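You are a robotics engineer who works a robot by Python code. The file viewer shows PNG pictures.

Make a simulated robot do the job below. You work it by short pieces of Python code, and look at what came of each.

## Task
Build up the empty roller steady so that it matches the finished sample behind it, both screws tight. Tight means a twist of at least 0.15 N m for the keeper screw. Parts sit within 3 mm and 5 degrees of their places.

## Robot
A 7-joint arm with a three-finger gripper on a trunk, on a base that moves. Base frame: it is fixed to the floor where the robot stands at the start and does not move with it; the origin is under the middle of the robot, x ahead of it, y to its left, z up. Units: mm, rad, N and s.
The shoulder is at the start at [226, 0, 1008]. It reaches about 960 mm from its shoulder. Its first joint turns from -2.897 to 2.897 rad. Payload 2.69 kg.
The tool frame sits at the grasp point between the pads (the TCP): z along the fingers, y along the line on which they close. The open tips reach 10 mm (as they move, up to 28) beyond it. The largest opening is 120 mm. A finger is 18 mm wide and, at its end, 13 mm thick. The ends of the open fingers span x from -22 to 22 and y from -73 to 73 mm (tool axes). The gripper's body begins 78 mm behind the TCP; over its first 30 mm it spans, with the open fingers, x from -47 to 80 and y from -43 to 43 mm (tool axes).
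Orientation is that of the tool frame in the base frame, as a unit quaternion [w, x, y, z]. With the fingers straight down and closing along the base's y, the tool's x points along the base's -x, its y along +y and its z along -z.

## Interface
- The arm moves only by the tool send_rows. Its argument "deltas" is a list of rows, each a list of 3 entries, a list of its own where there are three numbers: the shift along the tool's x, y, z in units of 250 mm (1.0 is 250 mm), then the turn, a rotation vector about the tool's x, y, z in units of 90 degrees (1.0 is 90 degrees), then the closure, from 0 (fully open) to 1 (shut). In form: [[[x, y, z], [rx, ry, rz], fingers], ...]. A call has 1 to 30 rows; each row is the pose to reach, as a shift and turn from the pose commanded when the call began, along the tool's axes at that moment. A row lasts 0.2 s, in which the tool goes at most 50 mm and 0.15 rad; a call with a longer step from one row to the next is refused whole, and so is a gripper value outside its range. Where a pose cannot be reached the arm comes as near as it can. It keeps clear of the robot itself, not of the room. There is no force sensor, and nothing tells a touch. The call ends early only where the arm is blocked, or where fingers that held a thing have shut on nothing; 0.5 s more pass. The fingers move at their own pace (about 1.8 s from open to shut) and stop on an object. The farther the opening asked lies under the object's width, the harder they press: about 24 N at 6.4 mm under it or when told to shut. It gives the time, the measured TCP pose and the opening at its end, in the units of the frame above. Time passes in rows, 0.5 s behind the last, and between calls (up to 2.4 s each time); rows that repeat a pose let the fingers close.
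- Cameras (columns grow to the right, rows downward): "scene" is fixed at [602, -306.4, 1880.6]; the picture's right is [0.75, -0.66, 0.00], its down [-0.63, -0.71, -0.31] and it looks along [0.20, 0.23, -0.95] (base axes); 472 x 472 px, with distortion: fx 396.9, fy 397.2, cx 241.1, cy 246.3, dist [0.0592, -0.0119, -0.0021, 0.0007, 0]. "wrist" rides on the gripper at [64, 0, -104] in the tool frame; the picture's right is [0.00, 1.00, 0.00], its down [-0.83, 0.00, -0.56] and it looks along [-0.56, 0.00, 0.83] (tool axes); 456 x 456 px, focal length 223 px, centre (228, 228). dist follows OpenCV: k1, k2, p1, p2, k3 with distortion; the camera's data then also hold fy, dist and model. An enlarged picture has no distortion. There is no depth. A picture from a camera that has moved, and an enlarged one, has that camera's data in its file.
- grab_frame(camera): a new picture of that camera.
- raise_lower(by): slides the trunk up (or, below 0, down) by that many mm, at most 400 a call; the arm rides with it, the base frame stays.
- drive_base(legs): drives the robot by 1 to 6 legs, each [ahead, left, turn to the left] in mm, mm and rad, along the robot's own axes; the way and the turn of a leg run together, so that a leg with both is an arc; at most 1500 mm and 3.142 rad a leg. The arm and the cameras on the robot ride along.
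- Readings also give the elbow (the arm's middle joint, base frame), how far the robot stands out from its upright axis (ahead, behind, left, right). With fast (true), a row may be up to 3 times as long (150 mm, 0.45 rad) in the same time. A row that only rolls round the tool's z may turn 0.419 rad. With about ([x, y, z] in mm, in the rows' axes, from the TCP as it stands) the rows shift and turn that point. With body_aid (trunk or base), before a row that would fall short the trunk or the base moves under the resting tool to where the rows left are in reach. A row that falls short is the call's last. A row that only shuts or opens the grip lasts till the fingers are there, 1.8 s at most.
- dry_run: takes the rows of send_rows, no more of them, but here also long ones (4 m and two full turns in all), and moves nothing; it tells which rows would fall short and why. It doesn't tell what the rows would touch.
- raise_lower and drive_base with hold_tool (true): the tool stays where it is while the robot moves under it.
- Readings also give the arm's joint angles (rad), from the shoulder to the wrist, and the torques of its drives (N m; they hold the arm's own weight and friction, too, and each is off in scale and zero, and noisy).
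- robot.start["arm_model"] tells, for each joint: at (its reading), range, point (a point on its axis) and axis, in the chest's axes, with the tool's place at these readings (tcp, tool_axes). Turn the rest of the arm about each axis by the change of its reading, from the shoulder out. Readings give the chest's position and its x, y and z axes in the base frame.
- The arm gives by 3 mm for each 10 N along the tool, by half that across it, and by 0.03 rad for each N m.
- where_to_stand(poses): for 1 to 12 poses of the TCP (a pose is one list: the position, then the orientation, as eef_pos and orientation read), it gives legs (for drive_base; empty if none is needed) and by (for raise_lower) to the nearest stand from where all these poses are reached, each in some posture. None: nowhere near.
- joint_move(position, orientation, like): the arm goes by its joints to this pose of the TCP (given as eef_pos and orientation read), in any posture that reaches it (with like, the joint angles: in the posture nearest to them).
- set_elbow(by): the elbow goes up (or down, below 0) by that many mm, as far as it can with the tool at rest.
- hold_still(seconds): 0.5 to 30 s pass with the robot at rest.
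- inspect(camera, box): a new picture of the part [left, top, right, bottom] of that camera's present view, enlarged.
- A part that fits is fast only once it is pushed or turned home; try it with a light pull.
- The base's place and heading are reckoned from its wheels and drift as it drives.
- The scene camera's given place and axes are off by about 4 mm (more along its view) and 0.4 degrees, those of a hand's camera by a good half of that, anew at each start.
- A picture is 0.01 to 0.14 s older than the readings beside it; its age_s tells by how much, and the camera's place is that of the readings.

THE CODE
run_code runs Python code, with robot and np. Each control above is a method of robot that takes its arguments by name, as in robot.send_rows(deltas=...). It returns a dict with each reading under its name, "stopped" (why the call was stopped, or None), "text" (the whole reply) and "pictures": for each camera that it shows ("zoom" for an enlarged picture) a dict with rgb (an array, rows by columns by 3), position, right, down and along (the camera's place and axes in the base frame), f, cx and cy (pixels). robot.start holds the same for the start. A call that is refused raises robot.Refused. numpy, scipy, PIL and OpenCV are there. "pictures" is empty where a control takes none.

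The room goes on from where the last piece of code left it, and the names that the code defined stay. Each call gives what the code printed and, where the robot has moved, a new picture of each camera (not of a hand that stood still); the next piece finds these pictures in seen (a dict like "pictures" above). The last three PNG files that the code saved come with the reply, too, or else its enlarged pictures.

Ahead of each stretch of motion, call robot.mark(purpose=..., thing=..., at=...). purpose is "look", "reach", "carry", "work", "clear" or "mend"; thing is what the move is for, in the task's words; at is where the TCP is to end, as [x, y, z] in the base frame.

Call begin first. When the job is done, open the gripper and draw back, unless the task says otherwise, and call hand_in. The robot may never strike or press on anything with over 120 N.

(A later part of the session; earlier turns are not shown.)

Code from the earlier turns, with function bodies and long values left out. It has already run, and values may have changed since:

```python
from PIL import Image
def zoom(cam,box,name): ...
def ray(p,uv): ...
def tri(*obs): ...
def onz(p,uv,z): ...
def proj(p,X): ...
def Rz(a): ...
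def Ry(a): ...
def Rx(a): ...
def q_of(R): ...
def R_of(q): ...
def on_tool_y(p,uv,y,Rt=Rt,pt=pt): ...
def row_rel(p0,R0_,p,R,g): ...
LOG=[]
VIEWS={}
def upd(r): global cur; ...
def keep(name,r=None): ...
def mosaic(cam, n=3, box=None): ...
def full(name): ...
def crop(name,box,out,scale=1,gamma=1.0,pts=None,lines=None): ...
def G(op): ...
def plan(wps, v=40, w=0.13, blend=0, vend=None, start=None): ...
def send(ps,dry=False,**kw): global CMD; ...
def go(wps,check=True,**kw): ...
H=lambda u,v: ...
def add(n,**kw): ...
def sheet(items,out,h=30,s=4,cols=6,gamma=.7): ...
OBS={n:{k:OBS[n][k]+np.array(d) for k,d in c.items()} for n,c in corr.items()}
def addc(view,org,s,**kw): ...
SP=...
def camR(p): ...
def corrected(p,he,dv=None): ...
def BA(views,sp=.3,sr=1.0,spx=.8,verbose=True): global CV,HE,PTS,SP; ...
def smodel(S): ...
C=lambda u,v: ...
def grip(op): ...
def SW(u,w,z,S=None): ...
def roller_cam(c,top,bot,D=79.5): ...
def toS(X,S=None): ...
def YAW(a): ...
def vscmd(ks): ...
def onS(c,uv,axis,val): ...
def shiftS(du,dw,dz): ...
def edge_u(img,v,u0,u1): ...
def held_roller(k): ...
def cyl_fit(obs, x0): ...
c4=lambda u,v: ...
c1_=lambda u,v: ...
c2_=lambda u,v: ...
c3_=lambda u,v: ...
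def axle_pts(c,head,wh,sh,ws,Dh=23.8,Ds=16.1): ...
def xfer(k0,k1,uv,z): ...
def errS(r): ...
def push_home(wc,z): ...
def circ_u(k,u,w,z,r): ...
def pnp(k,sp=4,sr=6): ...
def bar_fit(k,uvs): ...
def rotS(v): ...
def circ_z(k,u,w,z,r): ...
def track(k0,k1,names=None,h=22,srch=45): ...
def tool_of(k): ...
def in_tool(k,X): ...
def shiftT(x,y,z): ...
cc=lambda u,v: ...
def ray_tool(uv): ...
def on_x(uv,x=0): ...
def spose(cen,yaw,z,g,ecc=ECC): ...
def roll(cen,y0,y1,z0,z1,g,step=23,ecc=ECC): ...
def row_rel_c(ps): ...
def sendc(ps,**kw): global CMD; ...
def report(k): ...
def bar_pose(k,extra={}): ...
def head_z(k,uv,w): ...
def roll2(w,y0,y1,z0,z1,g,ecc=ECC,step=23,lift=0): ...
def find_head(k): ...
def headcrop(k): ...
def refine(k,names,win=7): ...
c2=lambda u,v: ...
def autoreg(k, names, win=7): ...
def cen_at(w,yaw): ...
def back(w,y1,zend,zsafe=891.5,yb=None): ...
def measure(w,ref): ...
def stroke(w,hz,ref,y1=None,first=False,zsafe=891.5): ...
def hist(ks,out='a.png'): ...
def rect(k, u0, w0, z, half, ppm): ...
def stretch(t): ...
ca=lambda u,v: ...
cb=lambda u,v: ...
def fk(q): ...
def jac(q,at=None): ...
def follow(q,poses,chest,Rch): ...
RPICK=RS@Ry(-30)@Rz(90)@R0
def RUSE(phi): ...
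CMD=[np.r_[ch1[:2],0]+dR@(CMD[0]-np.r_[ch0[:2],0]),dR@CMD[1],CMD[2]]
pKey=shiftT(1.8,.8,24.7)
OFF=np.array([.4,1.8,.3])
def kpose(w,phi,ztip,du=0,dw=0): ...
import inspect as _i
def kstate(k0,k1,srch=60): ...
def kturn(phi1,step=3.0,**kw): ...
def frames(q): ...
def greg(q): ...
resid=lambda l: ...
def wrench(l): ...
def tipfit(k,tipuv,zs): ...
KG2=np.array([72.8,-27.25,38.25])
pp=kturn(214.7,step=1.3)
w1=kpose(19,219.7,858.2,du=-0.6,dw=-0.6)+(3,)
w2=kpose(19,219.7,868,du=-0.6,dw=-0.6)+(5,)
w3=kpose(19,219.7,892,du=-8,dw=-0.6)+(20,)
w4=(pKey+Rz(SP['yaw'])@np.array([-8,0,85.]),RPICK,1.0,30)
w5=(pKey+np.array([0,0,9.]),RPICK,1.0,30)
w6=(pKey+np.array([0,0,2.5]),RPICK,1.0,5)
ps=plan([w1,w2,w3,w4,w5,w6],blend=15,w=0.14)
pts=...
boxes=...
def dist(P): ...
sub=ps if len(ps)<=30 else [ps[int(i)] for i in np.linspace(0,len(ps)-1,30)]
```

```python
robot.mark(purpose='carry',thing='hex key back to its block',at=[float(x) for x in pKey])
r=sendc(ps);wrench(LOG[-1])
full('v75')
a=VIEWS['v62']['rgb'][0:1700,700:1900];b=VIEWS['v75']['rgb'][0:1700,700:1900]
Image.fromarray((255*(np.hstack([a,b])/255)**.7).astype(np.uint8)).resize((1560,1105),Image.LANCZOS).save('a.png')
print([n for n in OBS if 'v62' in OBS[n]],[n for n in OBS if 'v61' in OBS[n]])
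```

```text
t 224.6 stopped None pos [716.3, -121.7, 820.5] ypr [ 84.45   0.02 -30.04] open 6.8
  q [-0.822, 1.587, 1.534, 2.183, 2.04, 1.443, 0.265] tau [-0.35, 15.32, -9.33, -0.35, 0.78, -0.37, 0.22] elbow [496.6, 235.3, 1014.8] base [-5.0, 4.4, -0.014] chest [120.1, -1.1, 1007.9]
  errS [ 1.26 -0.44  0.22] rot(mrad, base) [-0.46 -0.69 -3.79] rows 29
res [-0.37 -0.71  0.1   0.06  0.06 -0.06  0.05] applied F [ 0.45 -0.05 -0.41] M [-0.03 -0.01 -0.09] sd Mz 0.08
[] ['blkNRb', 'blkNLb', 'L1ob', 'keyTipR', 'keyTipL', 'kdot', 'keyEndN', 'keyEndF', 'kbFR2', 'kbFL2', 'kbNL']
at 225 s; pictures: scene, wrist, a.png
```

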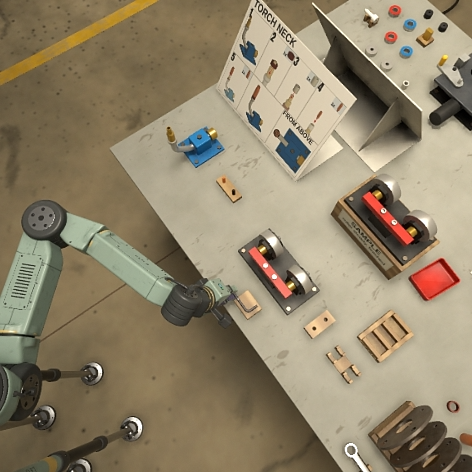

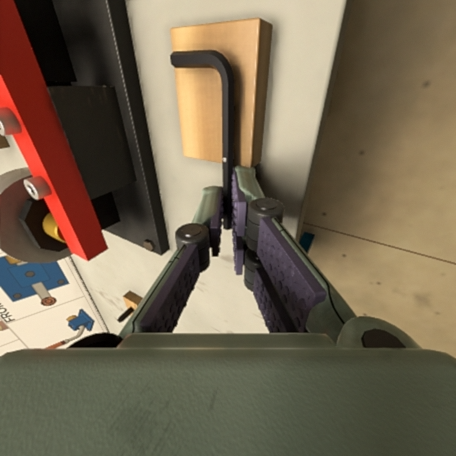

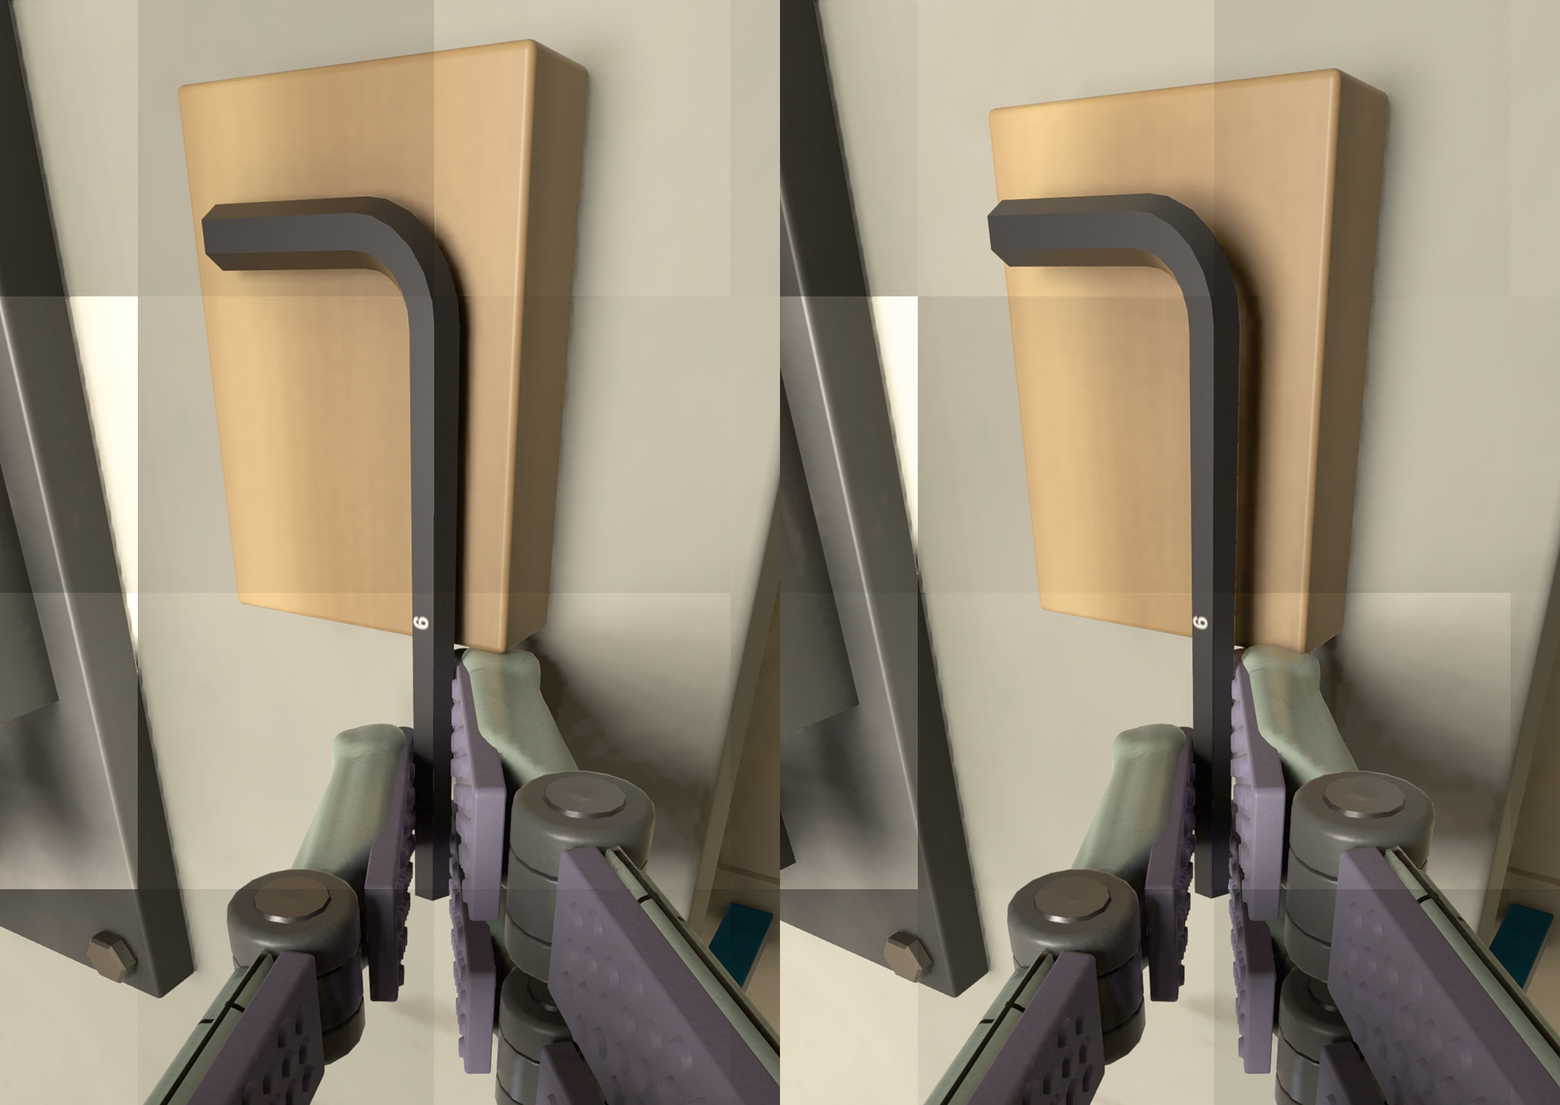

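```python
ns=['blkNRb','blkNLb','L1ob','kbFR2','kbFL2','kbNL']
track('v61','v62',ns,h=16,srch=40);pnp('v62');report('v62')
track('v62','v75',[n for n in ns if 'v62' in OBS[n]],h=16,srch=70);pnp('v75');report('v75')
sheet([(n,k) for k in('v62','v75') for n in ns if k in OBS[n]],'a.png')
a=rect('v75',0,19,862.4,9,40);b=rect('v75',0,-18.95,862.4,9,40);c=rect('v62',0,19,862.4,9,40);d=rect('v62',0,-18.95,862.4,9,40)
Image.fromarray(np.vstack([np.hstack([stretch(a),stretch(b)]),np.hstack([stretch(c),stretch(d)])])).resize((1000,1000)).save('b.png')
```

```text
lost kbFL2 0.69453716
lost kbNL 0.69535625
v62 pnp rms 0.27 dv [ 0.44  1.04 -0.44  1.48 -3.46 -0.01] worst [('blkNRb', array([-0.3, -0.5])), ('L1ob', array([0.1, 0.3])), ('kbFR2', array([0. , 0.3]))]
   cam vs cmd [  63.22    0.41 -104.07] [  3.18 999.98   4.71] [-556.65   -2.14  830.74]
v62 tool [-118.47   28.74  817.78] cmd [-118.49   26.7   817.78] axis [ 504.07   -1.32 -863.66]
v75 pnp rms 0.31 dv [ 0.19  0.48 -0.65  2.41 -1.35 -0.58] worst [('blkNRb', array([-0.2, -0.7])), ('kbFR2', array([-0. ,  0.3])), ('L1ob', array([0.1, 0.3]))]
   cam vs cmd [  64.78   -1.92 -104.94] [   2.02 1000.      1.19] [-555.3     0.13  831.65]
v75 tool [-117.08   27.02  821.95] cmd [-118.49   26.7   820.28] axis [ 501.03   -2.94 -865.42]
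code86:11: RuntimeWarning: divide by zero encountered in divide
  t=t.astype(float);g=t.mean(2);lo,hi=np.percentile(g,1),np.percentile(g,99);return (255*np.clip((t-lo)/(hi-lo),0,1)).astype(np.uint8)
code86:11: RuntimeWarning: invalid value encountered in divide
  t=t.astype(float);g=t.mean(2);lo,hi=np.percentile(g,1),np.percentile(g,99);return (255*np.clip((t-lo)/(hi-lo),0,1)).astype(np.uint8)
code86:11: RuntimeWarning: invalid value encountered in cast
  t=t.astype(float);g=t.mean(2);lo,hi=np.percentile(g,1),np.percentile(g,99);return (255*np.clip((t-lo)/(hi-lo),0,1)).astype(np.uint8)
at 225 s; pictures: a.png, b.png
```

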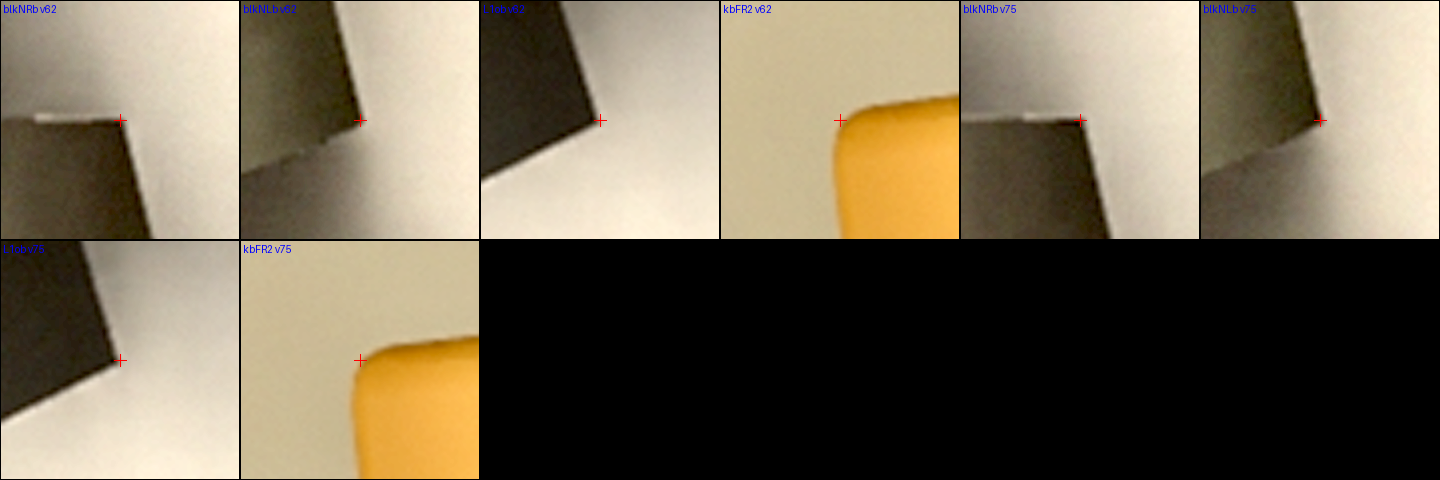

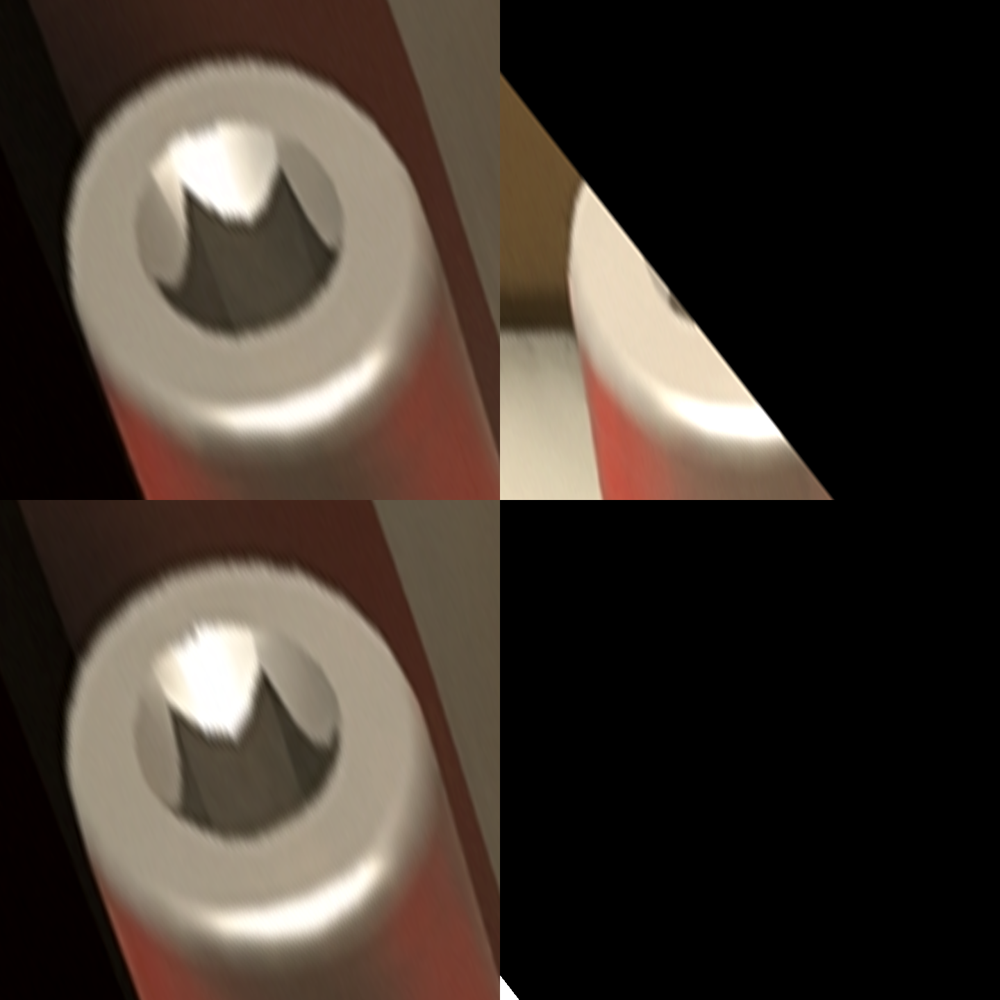

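```python
p=shiftS(-1.1,1.5,-3.4)
robot.mark(purpose='carry',thing='hex key back to its block',at=[float(x) for x in p])
r=go([(p,RPICK,1.0)],v=3);wrench(LOG[-1])
full('v76');track('v62','v76',[n for n in ns if 'v62' in OBS[n]],h=16,srch=70);pnp('v76');report('v76')
a=VIEWS['v62']['rgb'][0:1700,700:1900];b=VIEWS['v76']['rgb'][0:1700,700:1900]
Image.fromarray((255*(np.hstack([a,b])/255)**.7).astype(np.uint8)).resize((1560,1105),Image.LANCZOS).save('a.png')
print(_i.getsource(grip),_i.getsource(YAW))
```

```text
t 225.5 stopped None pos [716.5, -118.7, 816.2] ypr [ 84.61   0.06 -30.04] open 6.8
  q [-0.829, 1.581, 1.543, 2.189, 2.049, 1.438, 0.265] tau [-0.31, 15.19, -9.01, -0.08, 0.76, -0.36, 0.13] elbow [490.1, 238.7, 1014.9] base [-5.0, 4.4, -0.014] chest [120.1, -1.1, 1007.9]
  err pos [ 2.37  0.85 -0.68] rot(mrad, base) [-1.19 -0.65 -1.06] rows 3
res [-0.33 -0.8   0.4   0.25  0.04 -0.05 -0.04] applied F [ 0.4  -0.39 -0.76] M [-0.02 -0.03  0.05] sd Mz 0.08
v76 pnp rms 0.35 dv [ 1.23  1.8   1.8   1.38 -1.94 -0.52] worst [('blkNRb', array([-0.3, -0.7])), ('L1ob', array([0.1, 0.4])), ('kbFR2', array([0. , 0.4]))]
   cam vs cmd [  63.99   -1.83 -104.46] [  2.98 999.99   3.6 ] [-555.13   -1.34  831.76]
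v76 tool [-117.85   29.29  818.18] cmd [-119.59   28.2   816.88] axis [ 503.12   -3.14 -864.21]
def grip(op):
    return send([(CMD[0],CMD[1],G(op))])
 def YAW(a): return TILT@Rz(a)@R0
at 226 s; pictures: scene, wrist, a.png
```

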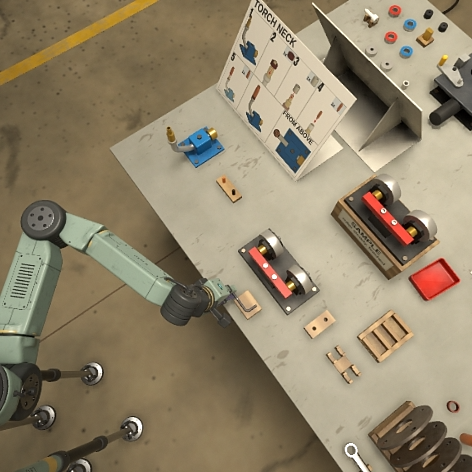

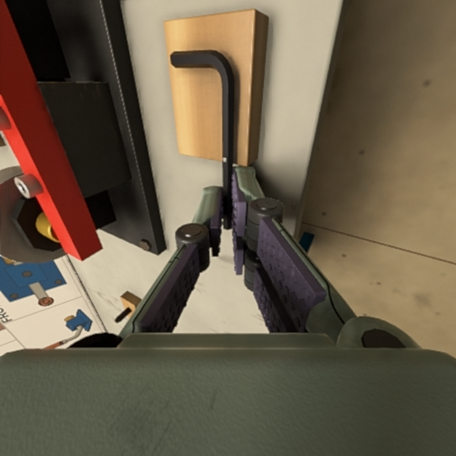

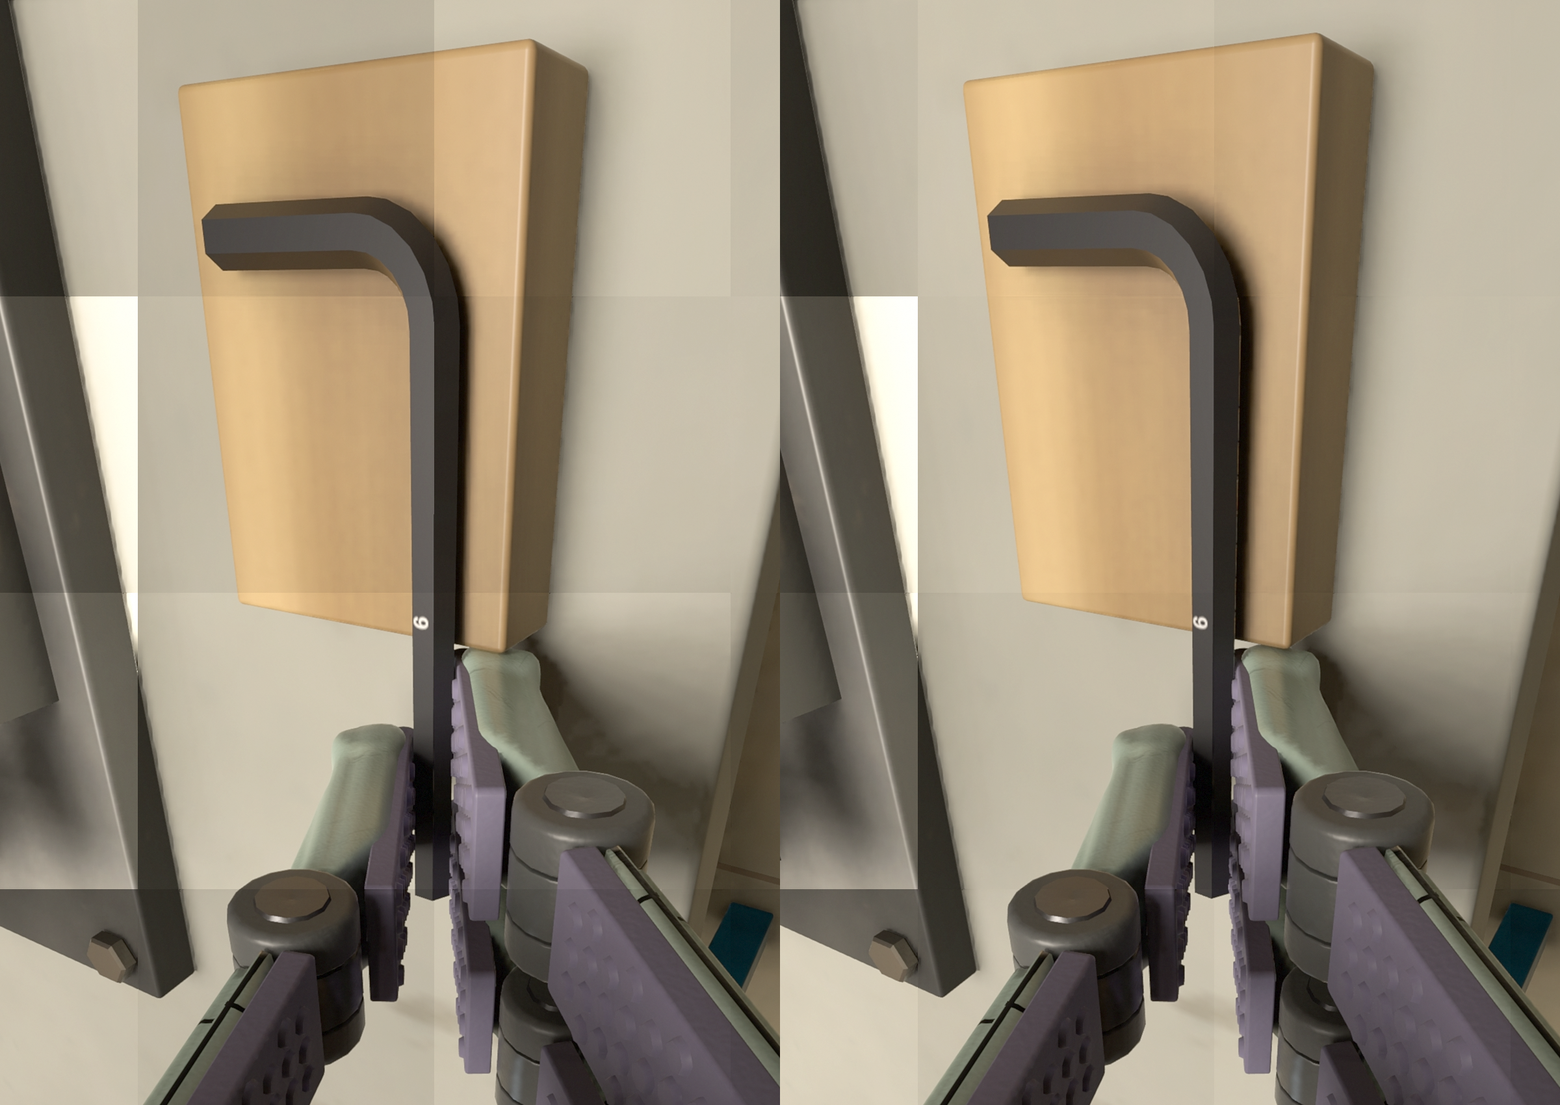

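```python
p1=shiftT(0,0,-45);p2=shiftT(0,0,-170)
ps=[(CMD[0],CMD[1],G(15))]
rest=plan([(p1,RPICK,G(15),18),(p2,RPICK,0.0,30)],start=ps[0])
t=robot.dry_run(deltas=row_rel_c(ps+rest))['text'];print(t);assert 'every row is in reach' in t
robot.mark(purpose='clear',thing='hex key',at=[float(x) for x in p2])
r=sendc(ps+rest)
full('v77')
Image.fromarray((255*(VIEWS['v77']['rgb']/255)**.7).astype(np.uint8)).resize((1368,1140),Image.LANCZOS).save('a.png')
z=robot.inspect(camera='scene',box=[225,220,335,330])['pictures']['zoom']['rgb'];z2=robot.inspect(camera='scene',box=[335,165,445,275])['pictures']['zoom']['rgb']
Image.fromarray(np.hstack([z,z2])).resize((1500,750),Image.LANCZOS).save('b.png')
s0=robot.start['pictures']['scene']['rgb'];s1=robot.grab_frame(camera='scene')['pictures']['scene']['rgb']
Image.fromarray(np.hstack([s0,s1])).resize((1600,800),Image.LANCZOS).save('c.png')
```

```text
every row is in reach
t 228.4 stopped None pos [626.5, -109.5, 963.0] ypr [ 84.48  -0.07 -30.27] open 114.2
  q [-0.902, 1.759, 1.129, 2.347, 1.648, 1.651, 0.199] tau [0.6, 13.67, -7.29, -3.5, 0.73, -0.24, 0.16] elbow [466.1, 255.4, 1089.9] base [-5.0, 4.4, -0.014] chest [119.9, 1.1, 1007.1]
  errS [-3.19  1.86 -1.1 ] rot(mrad, base) [ 0.71 -4.84 -3.37] rows 9
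at 228 s; pictures: scene, wrist, a.png, b.png, c.png
```

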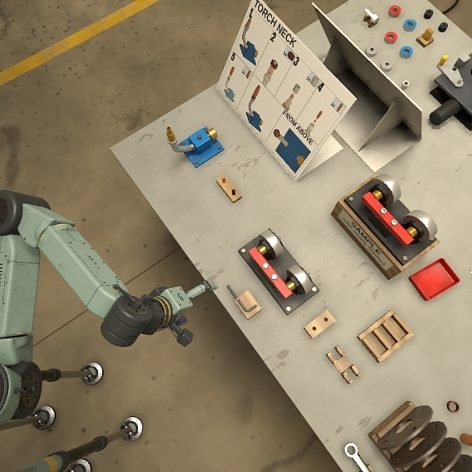

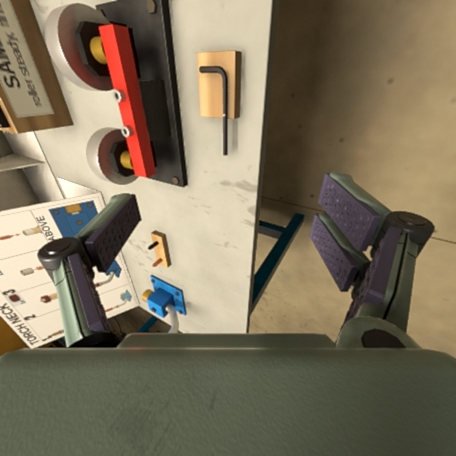

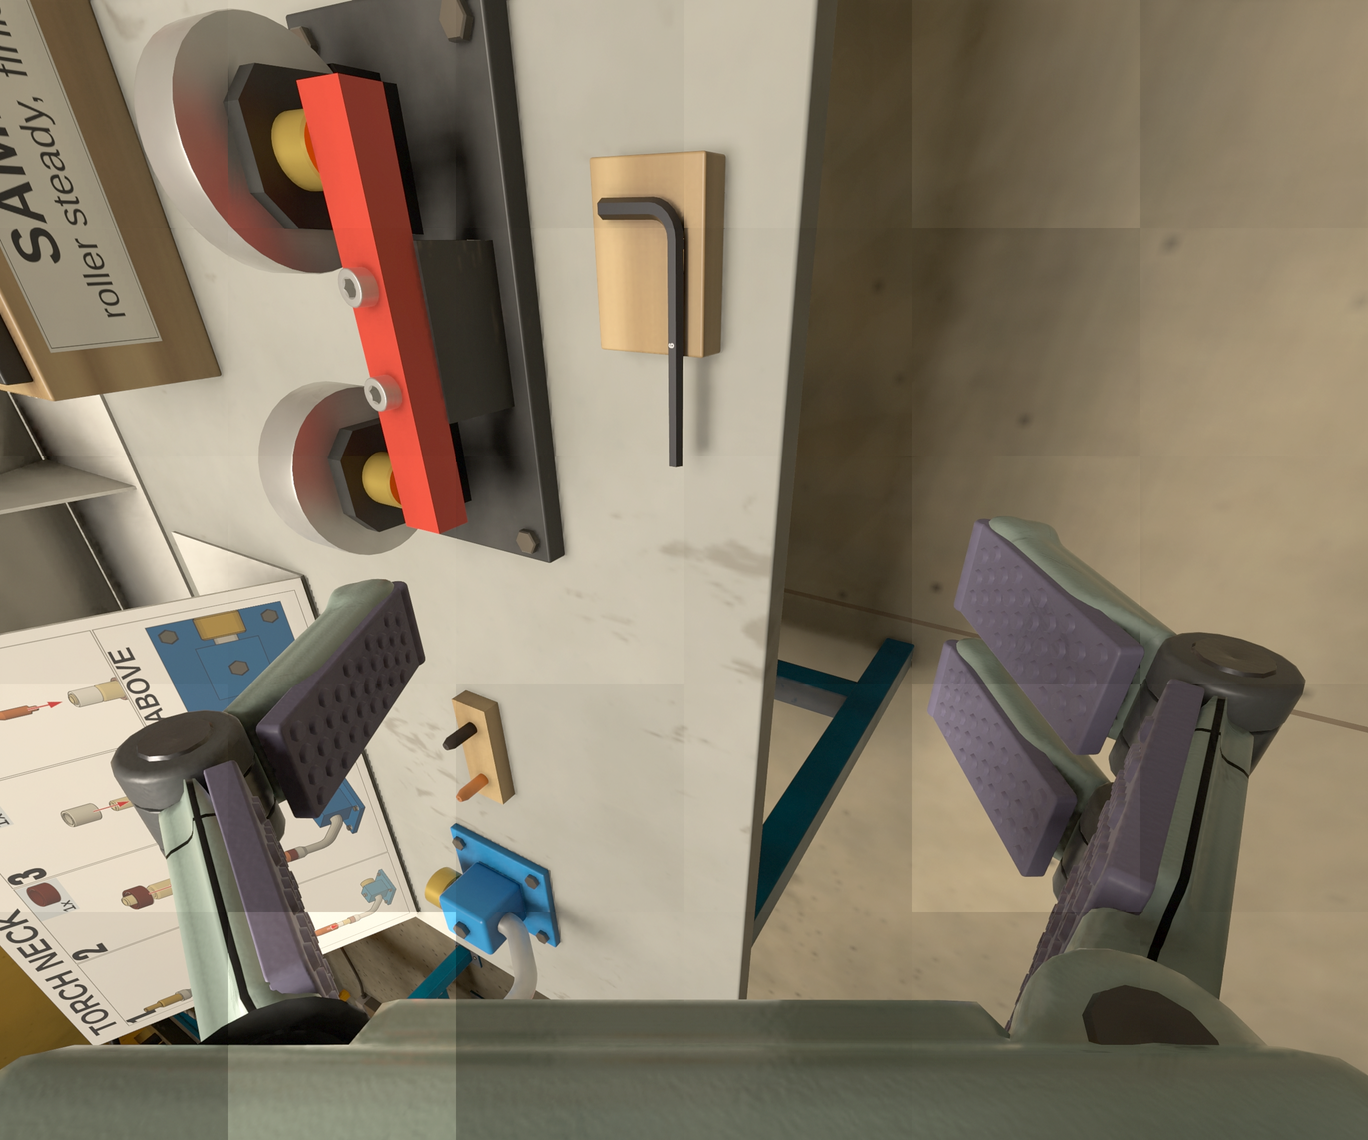

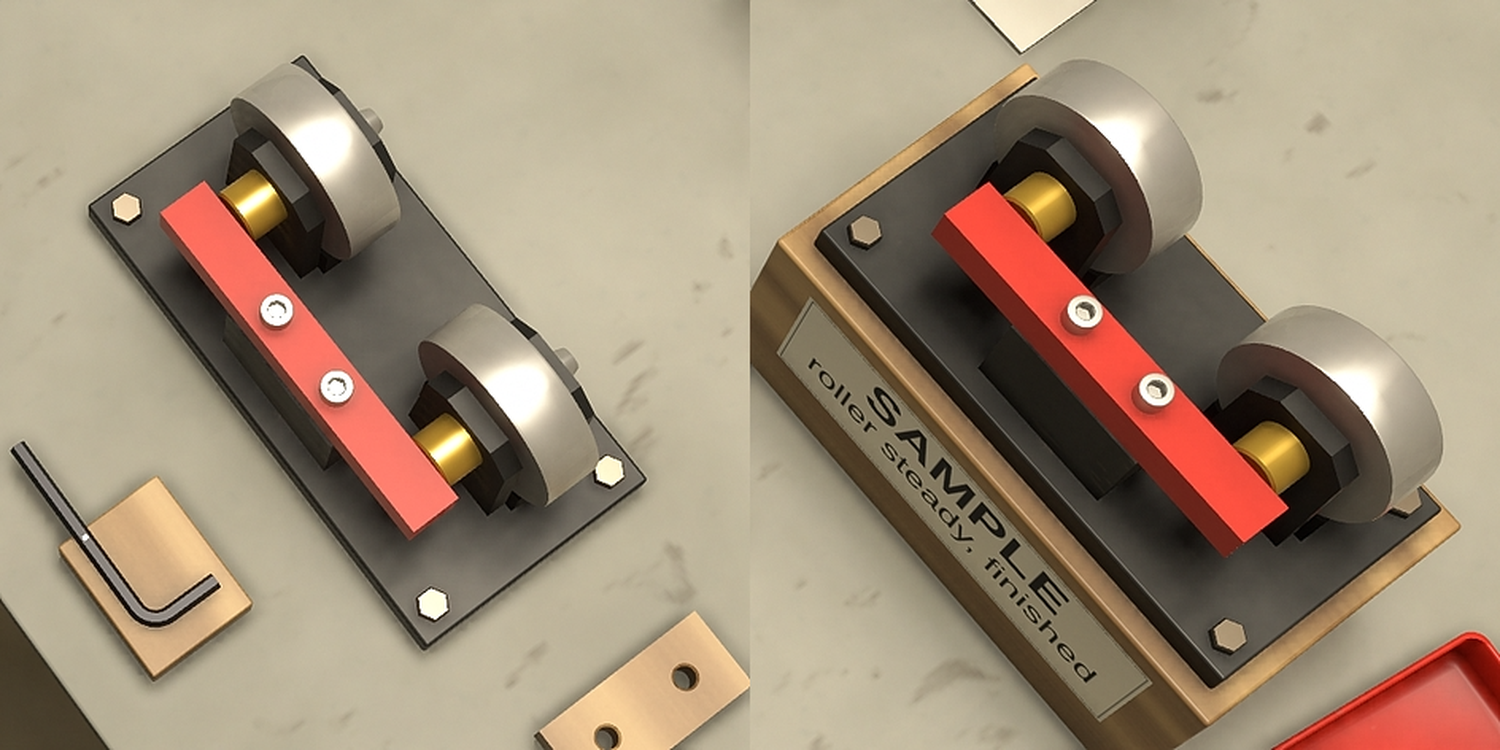

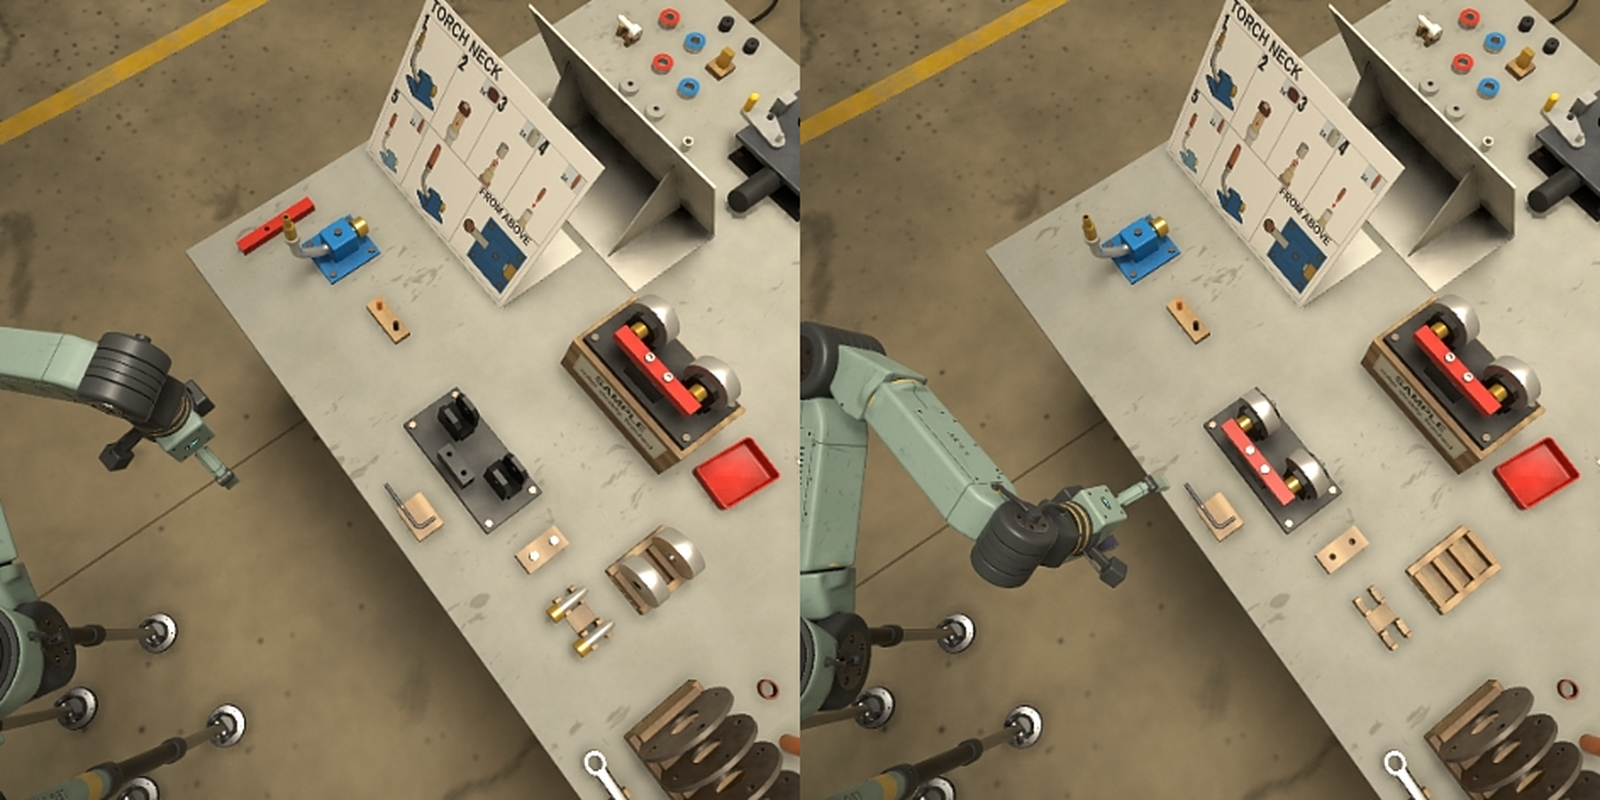

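```python
k='v77'
add('blkNRb',v77=(493,240));add('blkNLb',v77=(512,406));add('boltNL',v77=(526,541));add('boltNR',v77=(452,18));add('head1',v77=(375.5,395));add('head2',v77=(349.5,289));add('R1os',v77=(256,66));add('R1ot',v77=(240,99));add('kbNL',v77=(702,356));add('kbFR2',v77=(591,158))
pnp(k)
def ray_z(k,uv,z):
    c=CV[k];d=np.array(c['along'])+np.array(c['right'])*(uv[0]-c['cx'])/c['f']+np.array(c['down'])*(uv[1]-c['cy'])/c['f']
    return toS(c['position']+d*(z-c['position'][2])/d[2])
C=np.array([ray_z(k,2*np.array(uv),854.4) for uv in[(297,80),(338,73),(439,533),(407,525)]]);print(C,'centre',C.mean(0),'yaw',np.degrees(np.arctan2(*((C[2]+C[3]-C[0]-C[1])[:2]))))
lines=[proj(CV[k],[SW(u,w+r_*np.cos(a),846.8+r_*np.sin(a)) for a in np.linspace(0,2*np.pi,60)]).tolist() for w in(61.9,-61.9) for u,r_ in((29.9,11.5),(40,40))]
crop(k,[240,0,1160,1140],'a.png',1.2,.6,lines=lines)
print(robot.grab_frame(camera='wrist')['text'][:200])
```

```text
v77 pnp rms 1.96 dv [ 0.6   1.92 -1.2  -0.54 -0.44 -0.34] worst [('blkNLb', array([ 5.9, -0.4])), ('R1os', array([-0.6, -4.5])), ('R1ot', array([-0.9,  3.2]))]
   cam vs cmd [  63.73    2.23 -105.42] [ -2.14 999.99   3.71] [-557.17   -4.28  830.39]
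[[ 12.34 -80.44 854.4 ]
 [ -9.66 -80.55 854.4 ]
 [-10.57  79.43 854.4 ]
 [ 11.04  79.59 854.4 ]] centre [  0.79  -0.49 854.4 ] yaw -0.395217225138586
taken
at 228 s; pictures: a.png
```

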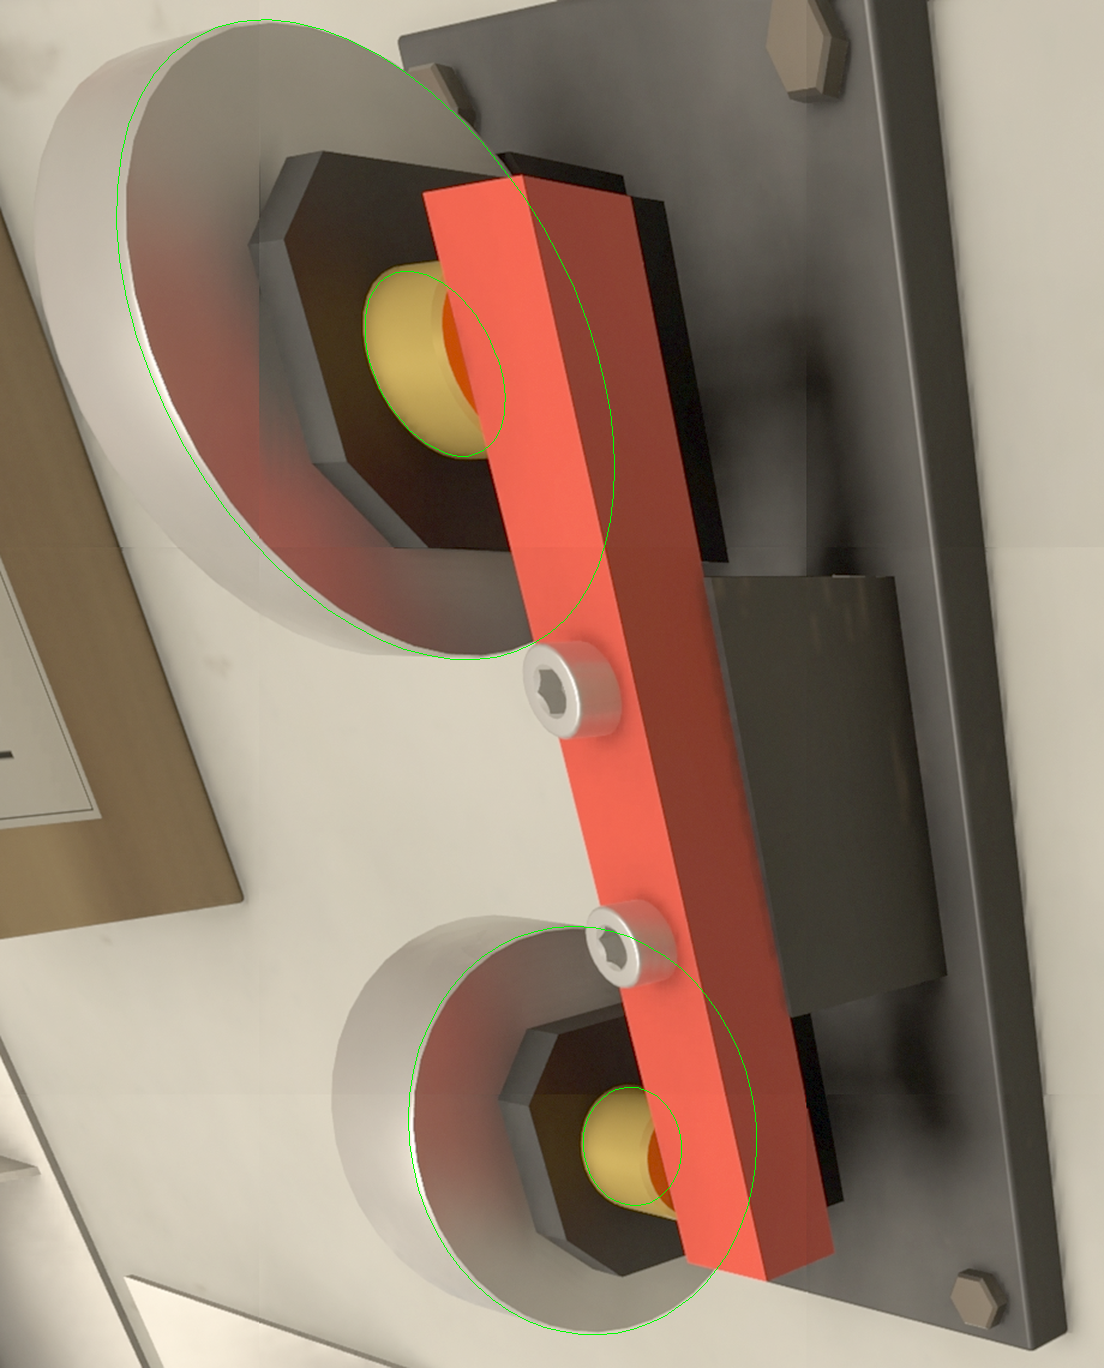

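Request:
hand_in()

```text
Handed in.
```

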